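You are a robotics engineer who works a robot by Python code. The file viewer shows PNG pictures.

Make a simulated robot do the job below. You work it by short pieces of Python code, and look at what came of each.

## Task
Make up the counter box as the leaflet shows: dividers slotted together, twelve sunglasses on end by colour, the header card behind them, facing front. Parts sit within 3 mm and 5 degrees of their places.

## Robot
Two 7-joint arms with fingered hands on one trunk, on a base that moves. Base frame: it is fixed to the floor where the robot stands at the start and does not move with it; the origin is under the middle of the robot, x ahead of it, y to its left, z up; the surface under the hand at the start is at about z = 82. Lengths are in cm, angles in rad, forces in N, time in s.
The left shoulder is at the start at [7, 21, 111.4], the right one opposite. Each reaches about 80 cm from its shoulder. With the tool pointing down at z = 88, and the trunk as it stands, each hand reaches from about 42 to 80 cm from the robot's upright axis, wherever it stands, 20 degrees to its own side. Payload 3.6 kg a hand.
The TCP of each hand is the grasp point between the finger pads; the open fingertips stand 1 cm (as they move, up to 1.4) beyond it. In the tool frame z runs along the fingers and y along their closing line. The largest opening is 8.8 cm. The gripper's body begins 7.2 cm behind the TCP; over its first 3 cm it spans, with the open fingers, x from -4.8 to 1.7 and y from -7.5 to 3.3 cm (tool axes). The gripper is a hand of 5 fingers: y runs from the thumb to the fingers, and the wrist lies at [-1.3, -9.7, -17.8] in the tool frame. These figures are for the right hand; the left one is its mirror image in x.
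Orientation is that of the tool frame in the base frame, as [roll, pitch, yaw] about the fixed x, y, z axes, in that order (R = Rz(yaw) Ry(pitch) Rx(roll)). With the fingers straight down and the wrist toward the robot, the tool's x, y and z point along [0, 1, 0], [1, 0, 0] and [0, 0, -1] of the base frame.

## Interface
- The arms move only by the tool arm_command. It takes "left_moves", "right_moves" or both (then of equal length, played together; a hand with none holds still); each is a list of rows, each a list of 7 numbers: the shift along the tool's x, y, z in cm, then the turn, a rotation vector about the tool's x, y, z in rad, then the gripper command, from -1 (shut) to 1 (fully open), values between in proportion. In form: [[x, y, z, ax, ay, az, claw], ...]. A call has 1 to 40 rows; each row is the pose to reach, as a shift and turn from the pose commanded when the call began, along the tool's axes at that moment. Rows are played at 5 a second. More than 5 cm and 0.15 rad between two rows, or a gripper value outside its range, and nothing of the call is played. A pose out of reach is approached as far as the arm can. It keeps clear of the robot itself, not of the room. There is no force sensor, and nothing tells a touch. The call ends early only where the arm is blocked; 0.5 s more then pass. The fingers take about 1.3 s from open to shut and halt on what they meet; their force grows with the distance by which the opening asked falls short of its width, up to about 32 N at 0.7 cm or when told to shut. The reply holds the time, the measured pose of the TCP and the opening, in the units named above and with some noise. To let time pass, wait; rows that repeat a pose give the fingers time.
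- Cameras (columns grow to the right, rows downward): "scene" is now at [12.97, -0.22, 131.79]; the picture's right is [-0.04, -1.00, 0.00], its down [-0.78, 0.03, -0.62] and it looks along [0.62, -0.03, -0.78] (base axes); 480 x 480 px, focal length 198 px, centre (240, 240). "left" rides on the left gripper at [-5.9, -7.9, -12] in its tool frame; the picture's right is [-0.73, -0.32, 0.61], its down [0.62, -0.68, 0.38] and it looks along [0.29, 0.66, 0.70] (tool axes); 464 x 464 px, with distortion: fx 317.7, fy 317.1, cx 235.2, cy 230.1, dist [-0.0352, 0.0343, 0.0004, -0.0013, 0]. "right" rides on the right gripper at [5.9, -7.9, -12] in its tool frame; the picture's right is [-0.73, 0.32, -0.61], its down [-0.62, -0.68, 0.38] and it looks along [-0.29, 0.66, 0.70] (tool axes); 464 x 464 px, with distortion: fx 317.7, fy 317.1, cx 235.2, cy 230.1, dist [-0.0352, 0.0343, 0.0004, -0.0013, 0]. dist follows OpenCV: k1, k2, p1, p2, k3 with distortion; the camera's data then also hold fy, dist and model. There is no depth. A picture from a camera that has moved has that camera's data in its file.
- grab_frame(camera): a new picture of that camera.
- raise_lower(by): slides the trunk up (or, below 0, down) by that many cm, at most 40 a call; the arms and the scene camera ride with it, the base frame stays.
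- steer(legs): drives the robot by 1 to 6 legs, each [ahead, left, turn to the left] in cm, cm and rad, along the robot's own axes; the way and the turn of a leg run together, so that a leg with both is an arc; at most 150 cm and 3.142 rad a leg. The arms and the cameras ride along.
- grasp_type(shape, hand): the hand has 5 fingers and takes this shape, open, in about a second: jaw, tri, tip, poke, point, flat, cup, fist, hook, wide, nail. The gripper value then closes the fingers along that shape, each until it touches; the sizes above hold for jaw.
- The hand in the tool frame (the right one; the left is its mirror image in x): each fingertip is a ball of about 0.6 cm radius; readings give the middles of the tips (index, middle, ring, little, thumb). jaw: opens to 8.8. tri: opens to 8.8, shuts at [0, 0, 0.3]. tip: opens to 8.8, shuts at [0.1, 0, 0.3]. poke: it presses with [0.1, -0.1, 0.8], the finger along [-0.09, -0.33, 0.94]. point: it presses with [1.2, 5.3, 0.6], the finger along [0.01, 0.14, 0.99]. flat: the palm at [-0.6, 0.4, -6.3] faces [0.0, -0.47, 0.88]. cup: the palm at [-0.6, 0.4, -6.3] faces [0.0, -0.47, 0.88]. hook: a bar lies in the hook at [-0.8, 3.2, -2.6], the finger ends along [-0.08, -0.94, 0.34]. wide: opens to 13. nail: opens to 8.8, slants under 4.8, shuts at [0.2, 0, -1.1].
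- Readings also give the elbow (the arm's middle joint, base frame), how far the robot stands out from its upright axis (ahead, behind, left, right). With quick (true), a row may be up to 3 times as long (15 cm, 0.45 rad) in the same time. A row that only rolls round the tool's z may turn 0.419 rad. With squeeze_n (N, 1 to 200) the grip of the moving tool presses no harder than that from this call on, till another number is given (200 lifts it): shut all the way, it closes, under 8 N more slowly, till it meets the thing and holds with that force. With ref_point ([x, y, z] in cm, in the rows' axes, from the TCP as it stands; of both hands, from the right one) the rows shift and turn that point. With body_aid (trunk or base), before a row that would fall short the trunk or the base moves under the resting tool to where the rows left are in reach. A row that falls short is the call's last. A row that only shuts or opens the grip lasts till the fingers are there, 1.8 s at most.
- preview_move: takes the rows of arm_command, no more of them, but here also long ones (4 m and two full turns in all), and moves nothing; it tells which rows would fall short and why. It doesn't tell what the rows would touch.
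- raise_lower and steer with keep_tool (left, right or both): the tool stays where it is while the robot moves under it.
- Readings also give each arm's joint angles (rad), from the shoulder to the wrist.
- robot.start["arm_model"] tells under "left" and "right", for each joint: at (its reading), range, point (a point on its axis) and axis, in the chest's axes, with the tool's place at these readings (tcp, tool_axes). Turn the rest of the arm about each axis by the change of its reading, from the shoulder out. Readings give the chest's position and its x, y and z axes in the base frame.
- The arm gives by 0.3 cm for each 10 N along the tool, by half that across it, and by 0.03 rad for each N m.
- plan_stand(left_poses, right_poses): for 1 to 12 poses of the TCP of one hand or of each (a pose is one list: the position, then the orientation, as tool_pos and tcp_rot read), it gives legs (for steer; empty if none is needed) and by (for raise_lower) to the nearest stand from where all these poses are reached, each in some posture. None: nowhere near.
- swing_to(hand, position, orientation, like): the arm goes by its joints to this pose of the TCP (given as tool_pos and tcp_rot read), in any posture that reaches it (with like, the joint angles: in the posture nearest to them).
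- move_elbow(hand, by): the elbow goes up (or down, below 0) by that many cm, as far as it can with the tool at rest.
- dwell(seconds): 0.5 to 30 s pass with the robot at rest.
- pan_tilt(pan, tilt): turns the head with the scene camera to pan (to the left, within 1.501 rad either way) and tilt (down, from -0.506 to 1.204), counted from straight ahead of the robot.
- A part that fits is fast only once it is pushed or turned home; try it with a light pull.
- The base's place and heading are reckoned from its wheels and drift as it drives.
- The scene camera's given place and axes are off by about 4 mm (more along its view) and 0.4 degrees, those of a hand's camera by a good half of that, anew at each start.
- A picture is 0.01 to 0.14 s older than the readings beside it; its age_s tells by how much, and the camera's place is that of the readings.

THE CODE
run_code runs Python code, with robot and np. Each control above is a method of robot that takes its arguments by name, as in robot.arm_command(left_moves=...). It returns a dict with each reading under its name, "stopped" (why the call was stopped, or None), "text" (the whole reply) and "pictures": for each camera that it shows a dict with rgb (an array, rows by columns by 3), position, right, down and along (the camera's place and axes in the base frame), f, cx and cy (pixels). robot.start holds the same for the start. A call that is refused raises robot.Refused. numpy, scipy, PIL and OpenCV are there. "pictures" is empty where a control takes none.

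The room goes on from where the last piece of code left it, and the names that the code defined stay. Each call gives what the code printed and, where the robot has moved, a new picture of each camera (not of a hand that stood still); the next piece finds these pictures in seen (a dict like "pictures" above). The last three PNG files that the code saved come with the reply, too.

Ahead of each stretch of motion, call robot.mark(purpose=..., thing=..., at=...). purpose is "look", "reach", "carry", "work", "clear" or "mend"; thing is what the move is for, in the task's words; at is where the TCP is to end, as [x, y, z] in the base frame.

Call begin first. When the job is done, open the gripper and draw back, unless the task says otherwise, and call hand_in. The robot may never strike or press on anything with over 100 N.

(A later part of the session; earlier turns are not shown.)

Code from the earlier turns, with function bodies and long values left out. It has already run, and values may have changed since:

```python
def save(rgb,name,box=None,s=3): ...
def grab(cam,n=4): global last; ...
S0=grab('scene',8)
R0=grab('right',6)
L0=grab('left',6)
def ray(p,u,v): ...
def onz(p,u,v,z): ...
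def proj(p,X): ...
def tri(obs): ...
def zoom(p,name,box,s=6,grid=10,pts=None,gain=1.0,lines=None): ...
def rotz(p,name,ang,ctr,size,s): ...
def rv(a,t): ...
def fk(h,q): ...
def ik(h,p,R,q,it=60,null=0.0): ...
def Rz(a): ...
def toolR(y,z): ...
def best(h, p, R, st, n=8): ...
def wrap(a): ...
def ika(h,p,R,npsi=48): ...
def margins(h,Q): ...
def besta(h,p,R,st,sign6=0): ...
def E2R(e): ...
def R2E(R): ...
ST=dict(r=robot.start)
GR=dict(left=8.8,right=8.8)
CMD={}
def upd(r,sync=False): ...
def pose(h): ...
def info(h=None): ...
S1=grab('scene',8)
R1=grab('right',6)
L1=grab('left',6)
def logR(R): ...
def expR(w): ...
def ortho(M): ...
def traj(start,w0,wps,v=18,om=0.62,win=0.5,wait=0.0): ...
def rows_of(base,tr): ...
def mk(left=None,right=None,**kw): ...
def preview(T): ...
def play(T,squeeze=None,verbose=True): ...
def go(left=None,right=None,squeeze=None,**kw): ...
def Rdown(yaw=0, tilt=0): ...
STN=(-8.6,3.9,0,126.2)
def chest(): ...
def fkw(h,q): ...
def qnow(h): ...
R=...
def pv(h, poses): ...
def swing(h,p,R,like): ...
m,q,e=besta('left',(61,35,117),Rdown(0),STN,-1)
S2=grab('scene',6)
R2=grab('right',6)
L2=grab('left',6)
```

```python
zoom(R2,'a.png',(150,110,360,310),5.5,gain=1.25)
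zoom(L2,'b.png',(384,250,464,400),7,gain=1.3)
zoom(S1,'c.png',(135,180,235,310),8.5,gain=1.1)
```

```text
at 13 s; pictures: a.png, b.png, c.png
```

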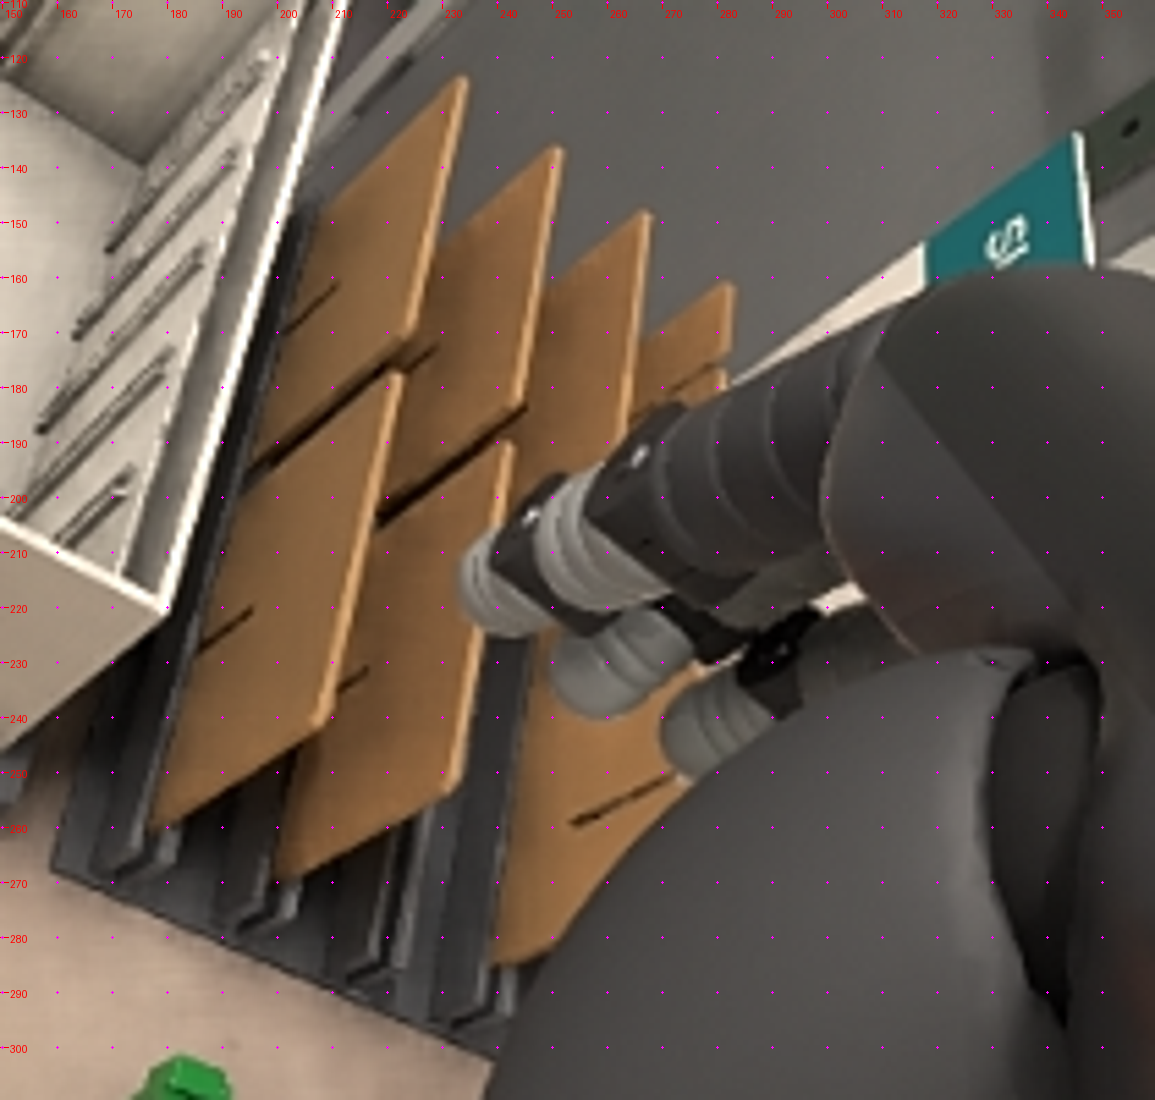

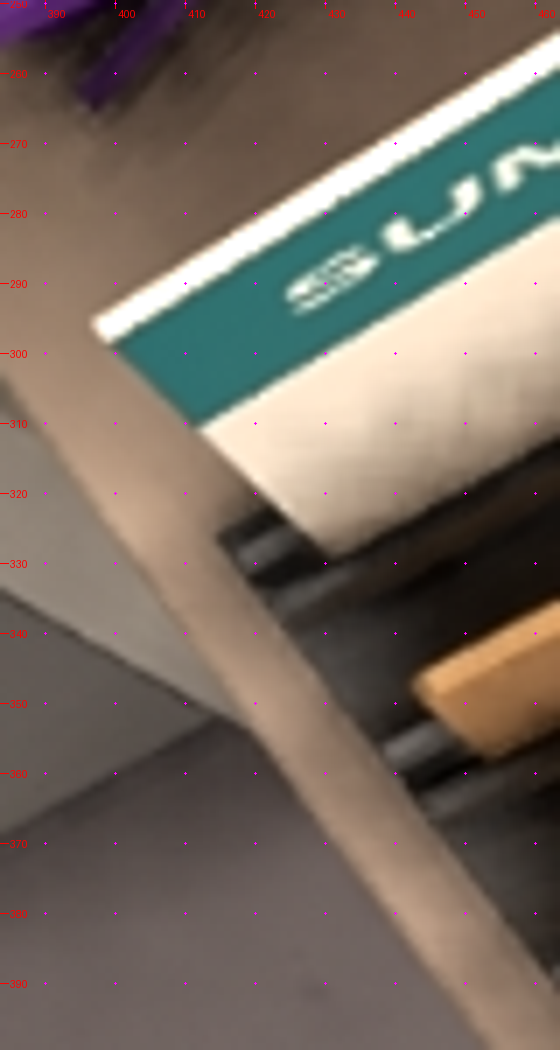

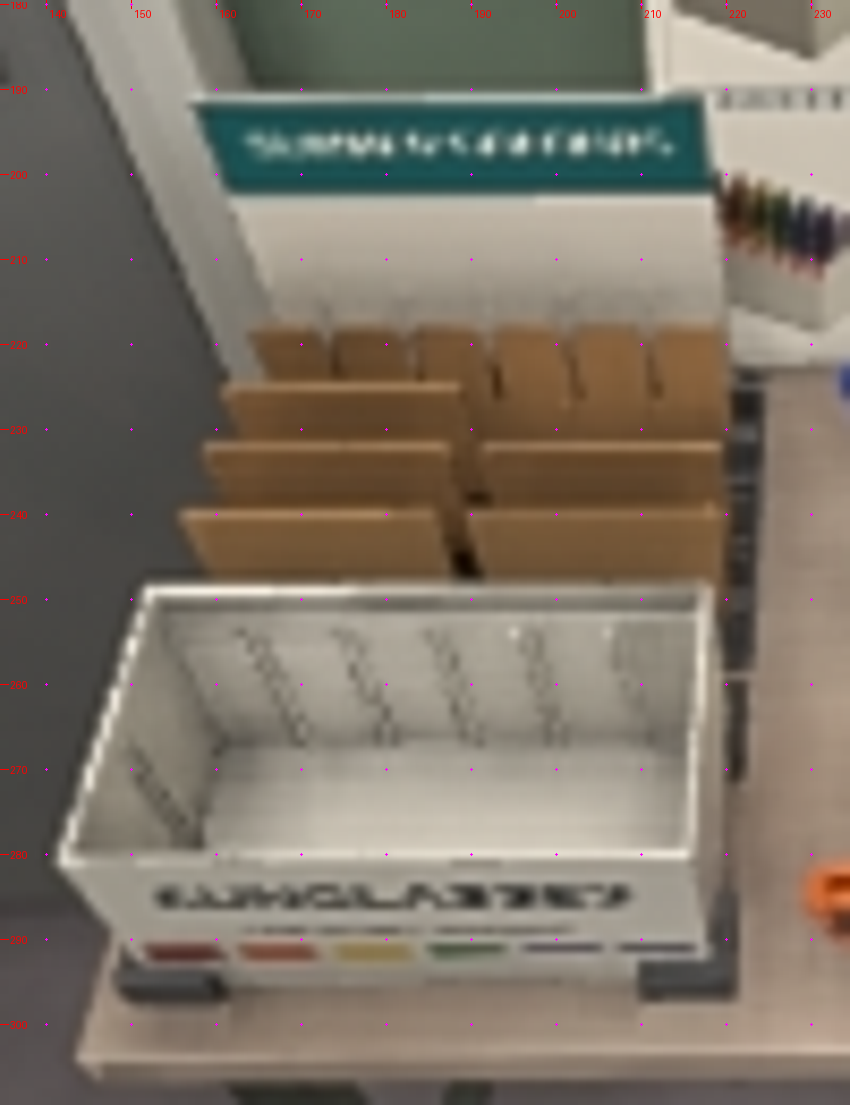

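```python
from scipy.optimize import least_squares
V={}
def reg(name,p,cam,stance):
    p['cam']=cam;p['st']=stance;p['raw']=(np.array(p['position'],float),ortho(np.c_[p['right'],p['down'],p['along']]));V[name]=p;return p
for n,p,c,s in [('S0',S0,'scene',0),('R0',R0,'right',0),('L0',L0,'left',0),('S1',S1,'scene',1),('R1',R1,'right',1),('L1',L1,'left',1),('S2',S2,'scene',1),('R2',R2,'right',1),('L2',L2,'left',1)]: reg(n,p,c,s)
CAL={c:np.zeros(6) for c in ('scene','left','right')}; OFF={0:np.zeros(3),1:np.zeros(3)}
def cview(p,cal=None,off=None,extra=None):
    cal=(cal or CAL)[p['cam']]; off=(off or OFF)[p['st']]
    if extra is not None: cal=cal+extra
    o,R=p['raw']; o=o+R@cal[:3]; R=R@expR(cal[3:]); Q=Rz(off[2]); o=Q@o+[off[0],off[1],0]; R=Q@R
    q=dict(p); q['position']=o;q['right'],q['down'],q['along']=R.T; return q
OBS=dict(
BL=dict(S0=(106.6,242.2),S1=(151.5,248.6),R2=(214.8,104),L0=(417.5,372.8),L1=(418.5,307)),
BR=dict(S0=(196.3,241.7),S1=(218.2,248.5),R2=(179.7,221)),
FL=dict(S0=(83.5,287.8),S1=(141.2,280.8),R2=(142.8,49.5)),
FR=dict(S0=(190,287.5),S1=(216.5,280.6),R2=(71.3,165)),
hTL=dict(S0=(116.3,166.7),S1=(157,191.5),L0=(296,209),L1=(334,198.5),L2=(398.6,298.6),R2=(344.7,133.5)),
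hTR=dict(S0=(197,166.5),S1=(217,191),R1=(39.3,158.3),L1=(460,103.5)),
hB=dict(S0=(125.3,183),S1=(161.3,202),L0=(317,226.5),L1=(346,212),L2=(412,310.6),R2=(317.3,153.5)),
lTL=dict(S0=(129.7,204.3),S1=(164,218.5),L0=(343.5,258.5),L1=(365.3,235),L2=(443.5,348),R2=(282.3,161)),
s3TL=dict(S0=(124.3,212.7),S1=(160.7,225),L0=(356.5,280.5),L1=(375,251),R2=(267.5,148)),
s3TR=dict(S0=(160.7,212.5),L0=(433,231),L1=(429.5,214.5),S1=(188.5,225)),
s2TL=dict(S0=(119.7,221.5),L0=(373.5,305),R2=(251,136.3),L1=(387.3,267),S1=(158.5,232)),
s2TR=dict(S0=(158,221),L0=(457.5,254),R2=(243.3,183),L1=(446,229.5)),
s1TL=dict(S0=(114.5,231),L0=(392.5,332.5),R2=(233.7,123.5),L1=(401.3,284.5),S1=(155.7,240)),
s1TR=dict(S0=(154,231),R2=(223.3,171),S1=(185.7,240)),s1rTL=dict(S0=(159.5,231),R2=(221.5,177.3),S1=(189.7,240)),
s1rTR=dict(S0=(198.7,231),R2=(207.5,241.5),S1=(219,239.7)),s2rTL=dict(S0=(162.5,221),R2=(241.8,190),S1=(191.3,232)),s2rTR=dict(S0=(200.3,221),R2=(231.3,253.7),S1=(219.3,232)),
tFL=dict(S0=(94.7,317.5),S1=(143.7,303.5),R2=(103,82.3)),
tBL=dict(L0=(283,186),L1=(309,184),L2=(324.7,221)),
rackFR=dict(R2=(158.7,267.7),S0=(206.7,256)),
)
PT={}
def ba(OBS,cur=1,verbose=True):
    names=list(OBS); vs=sorted({v for o in OBS.values() for v in o}); sts=sorted({V[v]['st'] for v in vs}-{cur})
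    X0=[tri([(cview(V[v]),*uv) for v,uv in OBS[n].items()])[0] for n in names]
    cams=['scene','left','right']; sig={'scene':[.4,.4,.6,.007,.007,.007],'left':[.22]*3+[.004]*3,'right':[.22]*3+[.004]*3}
    def unpack(x):
        cal={c:x[6*i:6*i+6] for i,c in enumerate(cams)}; k=18; off=dict(OFF); off[cur]=np.zeros(3)
        for s in sts: off[s]=x[k:k+3];k+=3
        ex={v:x[k+6*i:k+6*i+6] for i,v in enumerate(vs)};k+=6*len(vs)
        return cal,off,ex,x[k:].reshape(-1,3)
    def res(x):
        cal,off,ex,X=unpack(x); C={v:cview(V[v],cal,off,ex[v]) for v in vs}; r=[]
        for n,Xn in zip(names,X):
            for v,uv in OBS[n].items(): r+=list((proj(C[v],Xn)-uv)/0.35)
        for c in cams: r+=list(cal[c]/sig[c])
        for s in sts: r+=list(off[s]/[.6,.6,.01])
        for v in vs: r+=list(ex[v]/[.03,.03,.03,.001,.001,.001])
        return np.array(r)
    x0=np.r_[np.concatenate([CAL[c] for c in cams]),np.concatenate([OFF[s] for s in sts]+[np.zeros(0)]),np.zeros(6*len(vs)),np.ravel(X0)]
    s=least_squares(res,x0,loss='soft_l1',x_scale='jac'); cal,off,ex,X=unpack(s.x)
    cov=np.linalg.inv(s.jac.T@s.jac); sd=np.sqrt(np.diag(cov))
    CAL.update(cal);OFF.update(off)
    for c in cams: print(c,cal[c].round(4))
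    print(off)
    for i,(n,Xn) in enumerate(zip(names,X)):
        PT[n]=Xn
        if verbose: print(n,Xn.round(2),sd[len(sd)-3*len(names):][3*i:3*i+3].round(2),{v:round(float(np.linalg.norm(proj(cview(V[v],cal,off,ex[v]),Xn)-uv)),1) for v,uv in OBS[n].items()})
ba(OBS)
```

```text
scene [ 0.1493  0.3117  0.5771  0.0012  0.0023 -0.0039]
left [-0.1227 -0.0626  0.0426 -0.0002  0.0088  0.0003]
right [ 0.2723  0.144   0.0357 -0.0023  0.003  -0.0004]
{0: array([-6.47946387e-02,  1.82030926e-01, -1.72156769e-04]), 1: array([0., 0., 0.])}
BL [43.8  30.79 93.04] [0.14 0.19 0.26] {'S0': 0.2, 'S1': 0.4, 'R2': 0.3, 'L0': 0.3, 'L1': 0.2}
BR [43.27  9.09 92.95] [0.14 0.17 0.3 ] {'S0': 0.2, 'S1': 0.3, 'R2': 0.0}
FL [32.12 31.14 92.98] [0.16 0.22 0.26] {'S0': 0.5, 'S1': 0.2, 'R2': 0.1}
FR [31.58  9.32 92.85] [0.13 0.17 0.29] {'S0': 1.0, 'S1': 0.4, 'R2': 0.2}
hTL [ 61.08  29.97 102.84] [0.15 0.18 0.23] {'S0': 1.0, 'S1': 0.6, 'L0': 0.1, 'L1': 0.4, 'L2': 0.1, 'R2': 0.4}
hTR [ 60.58   9.08 102.71] [0.21 0.13 0.25] {'S0': 0.3, 'S1': 0.4, 'R1': 0.1, 'L1': 0.1}
hB [61.21 29.88 97.58] [0.15 0.18 0.25] {'S0': 0.3, 'S1': 0.7, 'L0': 0.6, 'L1': 0.2, 'L2': 0.1, 'R2': 0.1}
lTL [58.36 29.96 92.41] [0.15 0.18 0.26] {'S0': 0.2, 'S1': 0.3, 'L0': 0.8, 'L1': 0.4, 'L2': 0.1, 'R2': 0.3}
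s3TL [54.95 30.39 92.47] [0.15 0.19 0.26] {'S0': 0.5, 'S1': 0.2, 'L0': 0.4, 'L1': 0.1, 'R2': 0.2}
s3TR [54.77 20.36 92.18] [0.16 0.16 0.28] {'S0': 0.1, 'L0': 0.1, 'L1': 0.1, 'S1': 0.1}
s2TL [51.51 30.49 92.38] [0.15 0.19 0.26] {'S0': 0.3, 'L0': 0.5, 'R2': 0.3, 'L1': 0.2, 'S1': 0.1}
s2TR [51.26 20.38 92.25] [0.14 0.16 0.25] {'S0': 0.4, 'L0': 0.2, 'R2': 0.2, 'L1': 0.2}
s1TL [48.02 30.6  92.37] [0.14 0.19 0.26] {'S0': 0.4, 'L0': 0.9, 'R2': 0.4, 'L1': 0.0, 'S1': 0.4}
s1TR [47.94 20.61 91.97] [0.16 0.23 0.3 ] {'S0': 0.5, 'R2': 0.1, 'S1': 0.3}
s1rTL [47.73 19.13 92.18] [0.15 0.2  0.28] {'S0': 0.3, 'R2': 0.1, 'S1': 0.2}
s1rTR [47.7   9.03 91.85] [0.17 0.18 0.32] {'S0': 0.3, 'R2': 0.1, 'S1': 0.2}
s2rTL [51.19 18.97 92.32] [0.18 0.23 0.3 ] {'S0': 0.5, 'R2': 0.2, 'S1': 0.2}
s2rTR [51.26  8.96 91.84] [0.19 0.17 0.32] {'S0': 0.4, 'R2': 0.2, 'S1': 0.1}
tFL [29.39 33.55 82.48] [0.18 0.26 0.33] {'S0': 0.1, 'S1': 0.4, 'R2': 0.2}
tBL [84.81 32.14 81.84] [0.47 0.24 0.63] {'L0': 0.1, 'L1': 0.1, 'L2': 0.2}
rackFR [46.21  8.11 82.41] [0.18 0.2  0.41] {'R2': 0.0, 'S0': 0.1}
at 13 s; pictures: none, as the robot has not moved
```

```python
def snap(name,cams=('scene','left','right'),n=5):
    out=[]
    for c in cams:
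        p=grab(c,n); 
        for h in ('left','right'): p[h]=pose(h)
        out.append(reg(c[0].upper()+name,p,c,CUR[0]))
    return out
CUR=[1]
def C(n): return cview(V[n])
YAW=-0.024
robot.mark(purpose='reach',thing='long divider',at=[57.9,18.2,91.4])
T=mk(left=[dict(p=(56.3,22,108),R=Rdown(YAW,.2),w=1.6),dict(p=(56.6,18.2,97),R=Rdown(YAW,.2))]); preview(T); play(T)
snap('3'); print(ST['r']['left_fingertips'])
p,R=pose('left')
G=[(p+R@[0,y,-12],p+R@[0,y,2]) for y in (0,2,4)]+[(p+R@[0,-4,z],p+R@[0,4,z]) for z in (0,-4,-8)]
zoom(C('R3'),'a.png',(220,20,420,220),5,gain=1.4,lines=G)
zoom(C('L3'),'b.png',(0,0,464,464),2.4,grid=20,gain=1.2)
```

```text
11 rows: every row is in reach
left fingertips at the last pose, as now bent (base frame): [[61.4, 17.6, 97.8], [61.6, 19.0, 97.7], [61.6, 20.4, 98.0], [61.1, 21.7, 99.5], [51.7, 18.3, 95.9]]
left at [56.66 18.13 97.07] err [ 0.06 -0.07  0.07] [ 0.001 -0.001  0.001] w 1.62 q [1.62, 0.54, -2.1, 1.51, 0.62, -0.77, 1.58]
Traceback (most recent call last):
  File "code18", line 14, in <module>
    snap('3'); print(ST['r']['left_fingertips'])
    ~~~~^^^^^
  File "code18", line 7, in snap
    out.append(reg(c[0].upper()+name,p,c,CUR[0]))
               ~~~^^^^^^^^^^^^^^^^^^^^^^^^^^^^^^
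  File "code17", line 5, in reg
    p['cam']=cam;p['st']=stance;p['raw']=(np.array(p['position'],float),ortho(np.c_[p['right'],p['down'],p['along']]));V[name]=p;return p
                                                                              ~~~~~^^^^^^^^^^^^^^^^^^^^^^^^^^^^^^^^^
ValueError: setting an array element with a sequence. The requested array has an inhomogeneous shape after 2 dimensions. The detected shape was (2, 3) + inhomogeneous part.
at 17 s; pictures: scene, left
```

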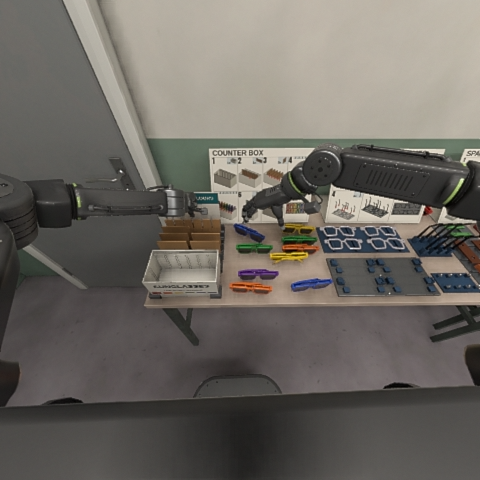

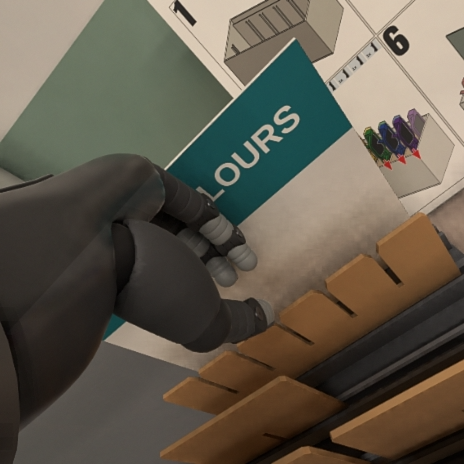

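```python
def snap(name,cams=('scene','left','right'),n=5):
    out=[]
    for c in cams:
        p=grab(c,n); 
        for h in ('left','right'): p['pose_'+h]=pose(h); p['tips_'+h]=ST['r'][h+'_fingertips']
        out.append(reg(c[0].upper()+name,p,c,CUR[0]))
    return out
snap('3'); print(ST['r']['left_fingertips']); info(); print(last.keys())
p,R=pose('left')
G=[(p+R@[0,y,-12],p+R@[0,y,2]) for y in (0,2,4)]+[(p+R@[0,-4,z],p+R@[0,4,z]) for z in (0,-4,-8)]
zoom(C('R3'),'a.png',(220,20,420,220),5,gain=1.4,lines=G)
zoom(C('L3'),'b.png',(0,0,464,464),2.4,grid=20,gain=1.2)
```

```text
[[-0.5, 1.32, 0.32], [0.92, 1.4, 0.36], [2.36, 1.41, 0.03], [3.67, 1.62, -1.01], [-0.12, -1.55, 0.32]]
left [56.66, 18.13, 97.07] [2.941, -0.001, 1.548] w 1.62 q [1.62, 0.54, -2.1, 1.51, 0.62, -0.77, 1.58] elb [25.72, 38.47, 126.52]
right [40.16, -4.0, 108.06] [3.139, -0.001, 2.87] w 8.8 q [1.66, 0.81, -1.71, 1.87, 1.81, -0.86, -0.34] elb [21.18, -37.27, 128.33]
clock 16.8 chest [-8.41, 4.04, 126.7] [-9.05, 3.81, 0.001]
dict_keys(['stopped', 'text', 'taken', 'pictures'])
at 17 s; pictures: a.png, b.png
```

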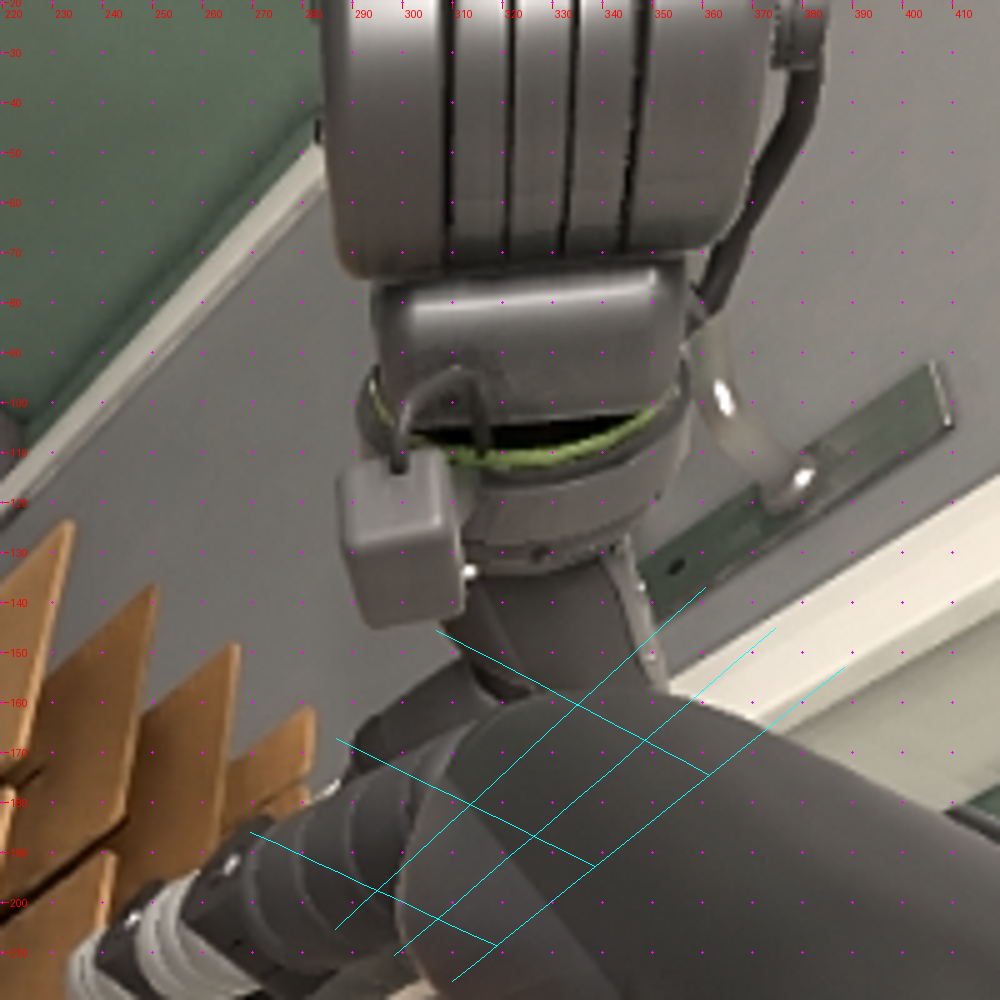

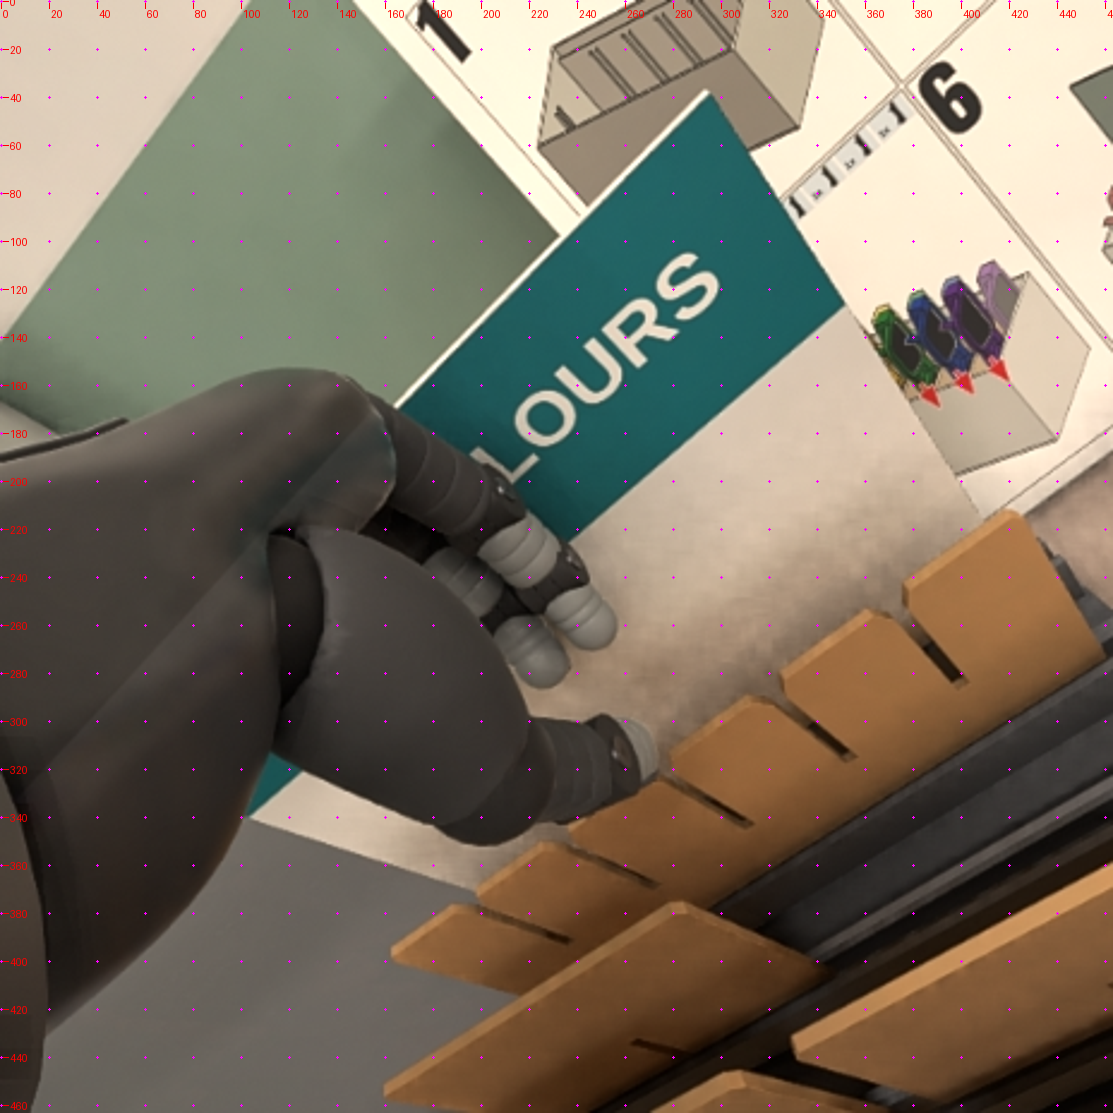

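```python
def toolcam(h):
    s=1 if h=='right' else -1
    q=dict(V['L3' if h=='left' else 'R3']); p,R=q['pose_'+h]; c=cview(q)
    d=dict(c); d['position']=R.T@(c['position']-p)
    for k in ('right','down','along'): d[k]=R.T@c[k]
    return d
TC=toolcam('left'); print(TC['position'])
print(proj(TC,np.array(ST['r']['left_fingertips'])).round(1))
def onplane(p,u,v,n,X0):
    d=ray(p,u,v);o=np.array(p['position']);n=np.array(n,float); return o+d*((np.array(X0)-o)@n)/(d@n)
for nm,(u,v),xs in [('PIP',(211,202),(-1.2,-1.5,-1.8)),('DIP',(238,236),(-1.1,-1.3,-1.5)),('knuckleTop',(145,155),(-1,-1.5,-2)),('thumbIP',(261,314),(-0.8,-1,-1.3)),('thumbMCP',(205,330),(-1,-1.5,-2))]:
    print(nm,[onplane(TC,u,v,[1,0,0],[x,0,0]).round(1).tolist() for x in xs])
zoom(C('L3'),'a.png',(140,190,464,464),3.8,grid=20,gain=1.2)
zoom(C('L3'),'b.png',(350,95,464,205),9,grid=0,gain=1.1)
zoom(C('S3'),'c.png',(140,170,290,250),7,grid=10,gain=1.4)
```

```text
[ -5.78409952  -7.95428582 -12.24540771]
[[247.2 264.4]
 [227.3 279.3]
 [204.1 293. ]
 [172.6 298.9]
 [263.1 316. ]]
PIP [[-1.2, 4.0, -2.2], [-1.5, 3.2, -2.8], [-1.8, 2.4, -3.5]]
DIP [[-1.1, 2.4, -0.6], [-1.3, 2.0, -1.1], [-1.5, 1.5, -1.6]]
knuckleTop [[-1.0, 4.7, -6.1], [-1.5, 3.4, -6.7], [-2.0, 2.1, -7.4]]
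thumbIP [[-0.8, -2.2, -1.3], [-1.0, -2.5, -1.7], [-1.3, -2.8, -2.4]]
thumbMCP [[-1.0, -3.9, -5.6], [-1.5, -4.3, -6.3], [-2.0, -4.7, -7.0]]
at 17 s; pictures: a.png, b.png, c.png
```

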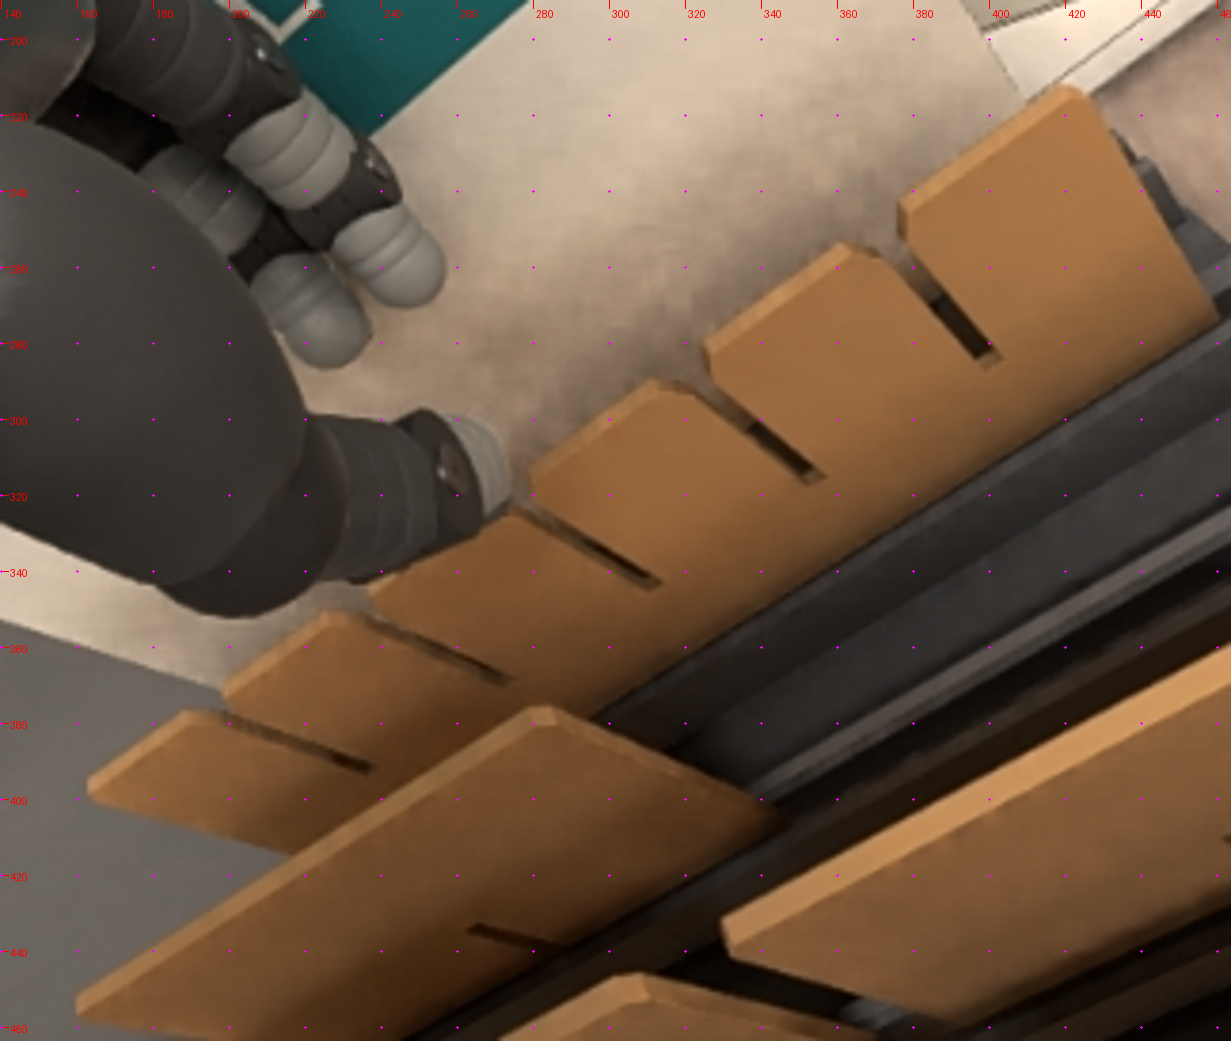

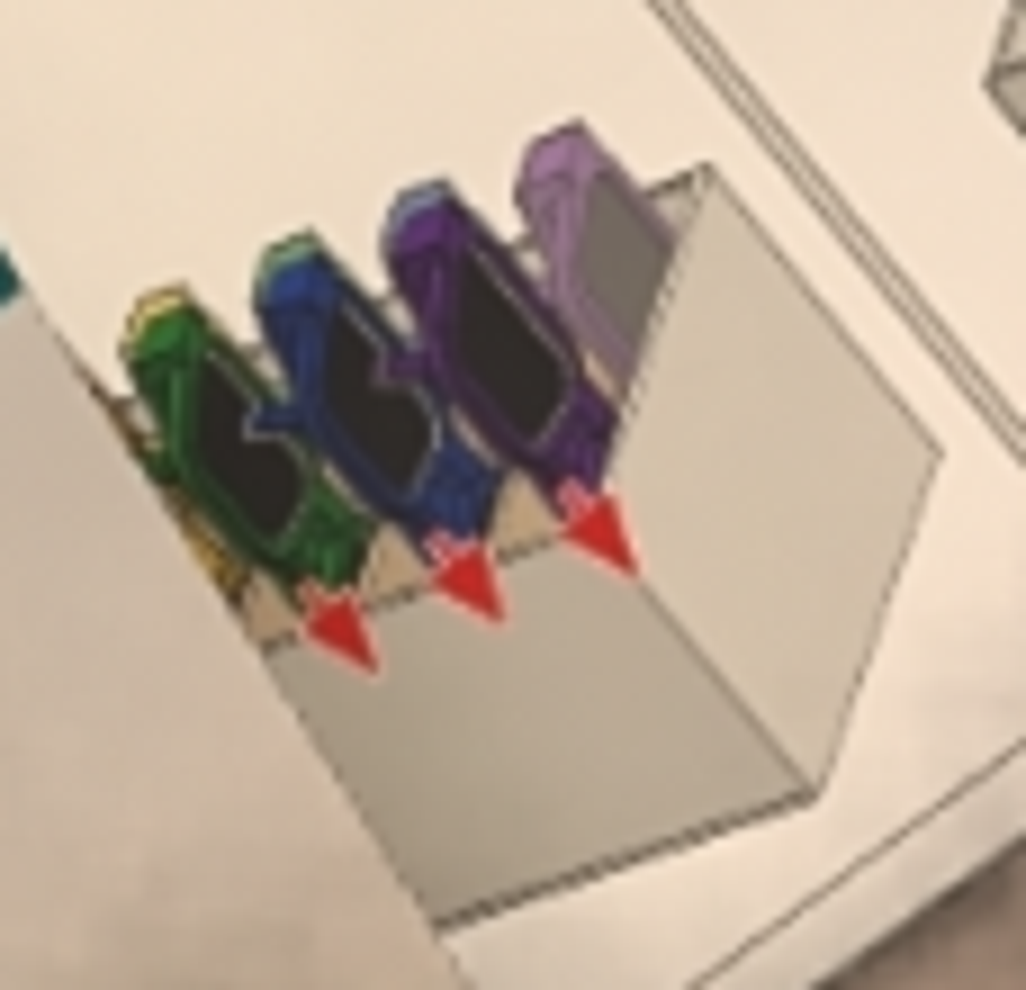

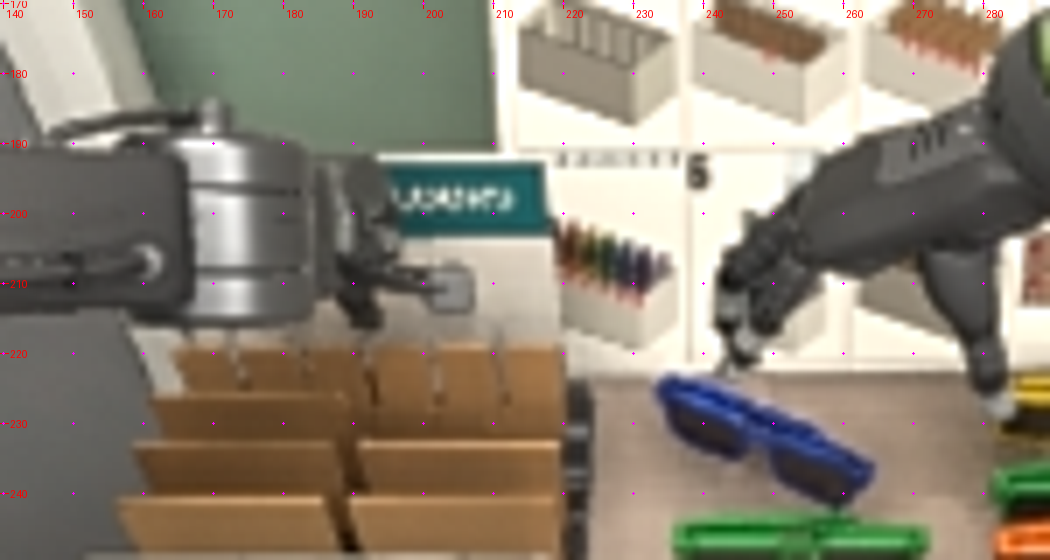

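```python
OBS['lTL']['L3']=(163,395.5); OBS['s3TL']['L3']=(160,453.5); OBS['s3TR']['L3']=(283,376.5); OBS['hTR']['L3']=(294.7,40.3); OBS['s2rTL']['L3']=(330.5,434)
OBS['sl1']=dict(L3=(236,392.5),L0=(375,254),L1=(387.5,233.3))
OBS['sl2']=dict(L3=(273,369.3),L0=(399.5,238.3),L1=(405.3,221.5))
OBS['sl3']=dict(L3=(312.5,343.7),L0=(424.7,222),L1=(423.7,209),S0=(169.3,215.3))
OBS['sl4']=dict(L3=(355,316),L0=(451.3,204.7),L1=(442.7,196.3),S0=(181,215.3))
OBS['sl5']=dict(L3=(401,285.5),S0=(192.7,215.3),R2=(253.7,259.5))
OBS['lTR']=dict(L3=(421,213.5),S0=(202,204),S1=(219.7,218.3))
ba(OBS)
```

```text
scene [ 0.111   0.3578  0.5598 -0.001   0.0039 -0.0035]
left [-0.0047 -0.2141  0.1082 -0.0032  0.0059  0.0048]
right [ 0.1564  0.2826  0.0441 -0.0028  0.0005  0.0033]
{0: array([-0.19903614,  0.23987044, -0.00185085]), 1: array([0., 0., 0.])}
BL [43.78 30.86 92.75] [0.15 0.15 0.22] {'S0': 0.2, 'S1': 0.4, 'R2': 0.5, 'L0': 0.7, 'L1': 0.2}
BR [43.23  9.07 92.61] [0.14 0.15 0.27] {'S0': 0.2, 'S1': 0.2, 'R2': 0.0}
FL [32.06 31.22 92.74] [0.17 0.19 0.24] {'S0': 0.6, 'S1': 0.2, 'R2': 0.1}
FR [31.47  9.32 92.58] [0.13 0.15 0.28] {'S0': 1.2, 'S1': 0.4, 'R2': 0.2}
hTL [ 61.21  29.97 102.52] [0.14 0.15 0.2 ] {'S0': 0.8, 'S1': 0.5, 'L0': 0.1, 'L1': 0.3, 'L2': 0.1, 'R2': 0.5}
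hTR [ 60.4    9.17 102.65] [0.14 0.13 0.19] {'S0': 1.2, 'S1': 0.1, 'R1': 0.1, 'L1': 0.2, 'L3': 0.1}
hB [61.32 29.91 97.22] [0.14 0.15 0.21] {'S0': 0.2, 'S1': 0.7, 'L0': 0.6, 'L1': 0.2, 'L2': 0.1, 'R2': 0.1}
lTL [58.46 30.   92.07] [0.15 0.15 0.21] {'S0': 0.3, 'S1': 0.3, 'L0': 1.0, 'L1': 0.3, 'L2': 0.3, 'R2': 0.1, 'L3': 1.6}
s3TL [55.02 30.44 92.11] [0.14 0.15 0.21] {'S0': 0.6, 'S1': 0.3, 'L0': 0.1, 'L1': 0.3, 'R2': 0.2, 'L3': 0.2}
s3TR [54.8  20.35 91.93] [0.14 0.14 0.22] {'S0': 0.3, 'L0': 0.8, 'L1': 0.6, 'S1': 0.1, 'L3': 0.5}
s2TL [51.54 30.56 92.03] [0.15 0.15 0.22] {'S0': 0.2, 'L0': 0.3, 'R2': 0.2, 'L1': 0.2, 'S1': 0.2}
s2TR [51.25 20.39 91.89] [0.13 0.14 0.22] {'S0': 0.5, 'L0': 0.3, 'R2': 0.5, 'L1': 0.2}
s1TL [48.03 30.67 92.04] [0.15 0.15 0.22] {'S0': 0.3, 'L0': 0.6, 'R2': 0.3, 'L1': 0.1, 'S1': 0.4}
s1TR [47.95 20.64 91.63] [0.16 0.21 0.26] {'S0': 0.5, 'R2': 0.1, 'S1': 0.2}
s1rTL [47.74 19.15 91.84] [0.15 0.18 0.25] {'S0': 0.3, 'R2': 0.1, 'S1': 0.1}
s1rTR [47.69  9.   91.48] [0.16 0.16 0.28] {'S0': 0.3, 'R2': 0.2, 'S1': 0.2}
s2rTL [51.35 19.09 91.85] [0.13 0.15 0.25] {'S0': 0.2, 'R2': 0.6, 'S1': 0.4, 'L3': 0.1}
s2rTR [51.27  8.93 91.46] [0.18 0.16 0.29] {'S0': 0.4, 'R2': 0.2, 'S1': 0.2}
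tFL [29.28 33.62 82.23] [0.18 0.22 0.29] {'S0': 0.1, 'S1': 0.4, 'R2': 0.2}
tBL [85.29 32.27 81.03] [0.45 0.21 0.58] {'L0': 0.2, 'L1': 0.3, 'L2': 0.1}
rackFR [46.13  8.06 82.05] [0.16 0.17 0.37] {'R2': 0.0, 'S0': 0.1}
sl1 [58.29 26.89 87.54] [0.16 0.17 0.24] {'L3': 0.8, 'L0': 1.3, 'L1': 0.9}
sl2 [58.2  23.24 87.43] [0.15 0.16 0.23] {'L3': 0.6, 'L0': 0.9, 'L1': 0.7}
sl3 [58.09 19.6  87.42] [0.15 0.15 0.23] {'L3': 0.4, 'L0': 0.4, 'L1': 0.7, 'S0': 0.4}
sl4 [57.94 16.   87.47] [0.15 0.14 0.24] {'L3': 0.2, 'L0': 0.0, 'L1': 0.5, 'S0': 0.2}
sl5 [57.92 12.45 87.36] [0.15 0.13 0.26] {'L3': 0.1, 'S0': 0.1, 'R2': 0.4}
lTR [58.48  9.07 91.32] [0.22 0.13 0.32] {'L3': 0.0, 'S0': 0.3, 'S1': 0.1}
at 17 s; pictures: none, as the robot has not moved
```

```python
YAW=-0.027
T=mk(left=[dict(p=(57.75,18.3,94),R=Rdown(YAW,.3),v=8),dict(p=(57.85,18.3,90.9),v=6)]); play(T)
snap('4',('left',),3)
T=mk(left=[dict(p=(58.02,18.3,90.9),w=0,T=0.6)],win=0.2); r=play(T,squeeze=10); print(r['left_fingertips'])
snap('5',('left',),4)
zoom(C('L4'),'a.png',(140,150,464,464),3.2,grid=20,gain=1.2)
zoom(C('L5'),'b.png',(140,150,464,464),3.2,grid=20,gain=1.2)
```

```text
left at [57.97 18.33 90.86] err [ 0.12  0.03 -0.04] [-0.001  0.002  0.002] w 1.62 q [1.42, 0.5, -2.06, 1.37, 0.3, -0.72, 1.77]
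left at [57.95 18.3  90.86] err [-0.07  0.   -0.04] [0.005 0.002 0.   ] w 0.12 q [1.43, 0.5, -2.06, 1.36, 0.31, -0.72, 1.76]
[[-0.36, 0.4, 0.3], [0.93, 0.55, 0.33], [2.32, 0.41, 0.08], [3.64, 0.6, -0.98], [0.01, -0.64, 0.26]]
at 20 s; pictures: scene, left, a.png, b.png
```

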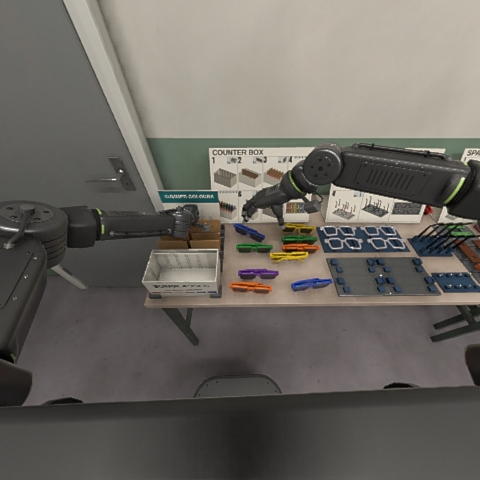

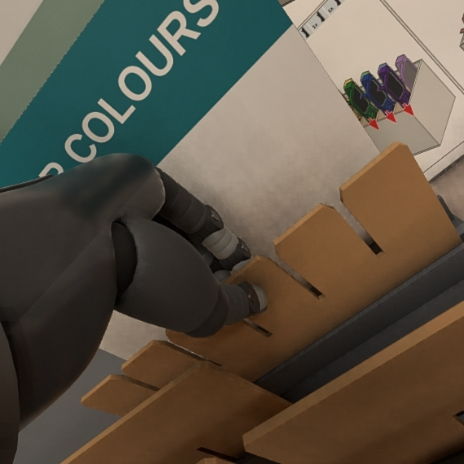

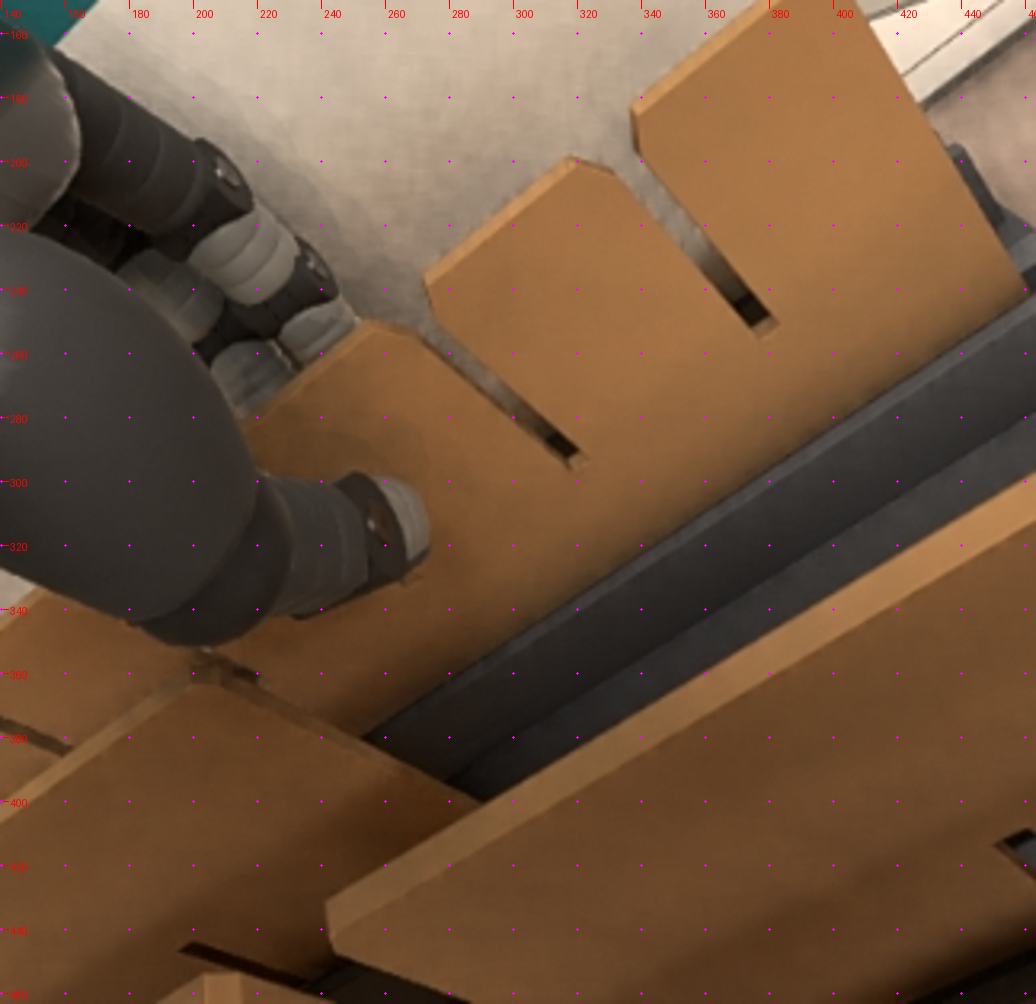

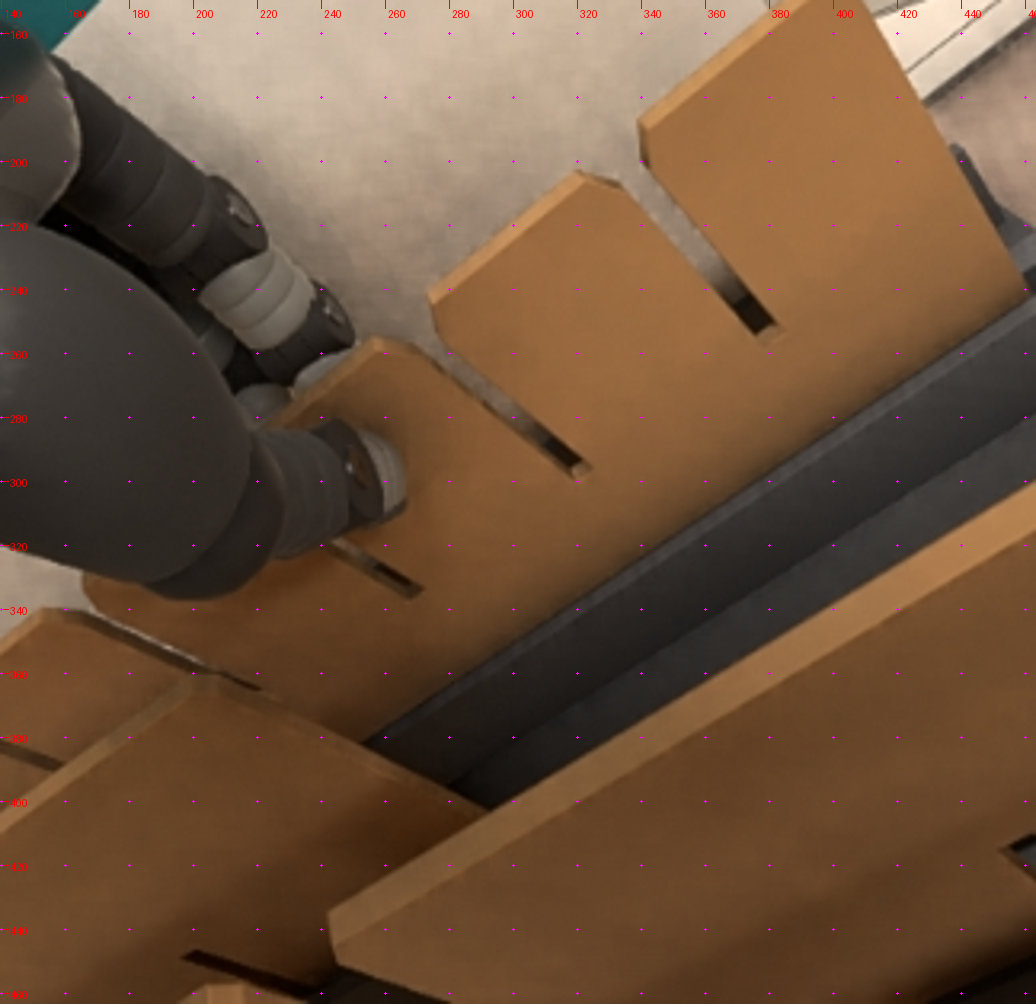

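```python
robot.mark(purpose='carry',thing='long divider',at=[37.2,18.8,91])
T=mk(left=[dict(p=(58.0,18.3,93.5),v=7),dict(p=(57.6,18.3,103.2),v=14),dict(p=(37.2,18.8,102.6),R=Rdown(-0.026,0),v=16)]); preview(T); r=play(T); print(r['left_fingertips'])
snap('6')
zoom(C('L6'),'a.png',(0,0,464,464),2.4,grid=20,gain=1.2)
zoom(C('R6'),'b.png',(60,0,320,250),4.4,grid=20,gain=1.2)
zoom(C('S6'),'c.png',(130,200,240,310),8,gain=1.2)
```

```text
15 rows: every row is in reach
left fingertips at the last pose, as now bent (base frame): [[37.6, 18.4, 102.3], [37.7, 19.7, 102.3], [37.7, 21.1, 102.5], [37.9, 22.4, 103.6], [36.5, 18.8, 102.4]]
left at [ 36.99  18.78 102.72] err [-0.21 -0.02  0.12] [-0.001 -0.003  0.004] w 0.12 q [1.87, 0.85, -2.12, 2.3, 0.8, -1.16, 1.66]
[[-0.46, 0.55, 0.31], [0.9, 0.4, 0.15], [2.38, 0.19, -0.05], [3.51, 0.36, -0.97], [0.0, -0.61, 0.19]]
at 24 s; pictures: scene, left, a.png, b.png, c.png
```

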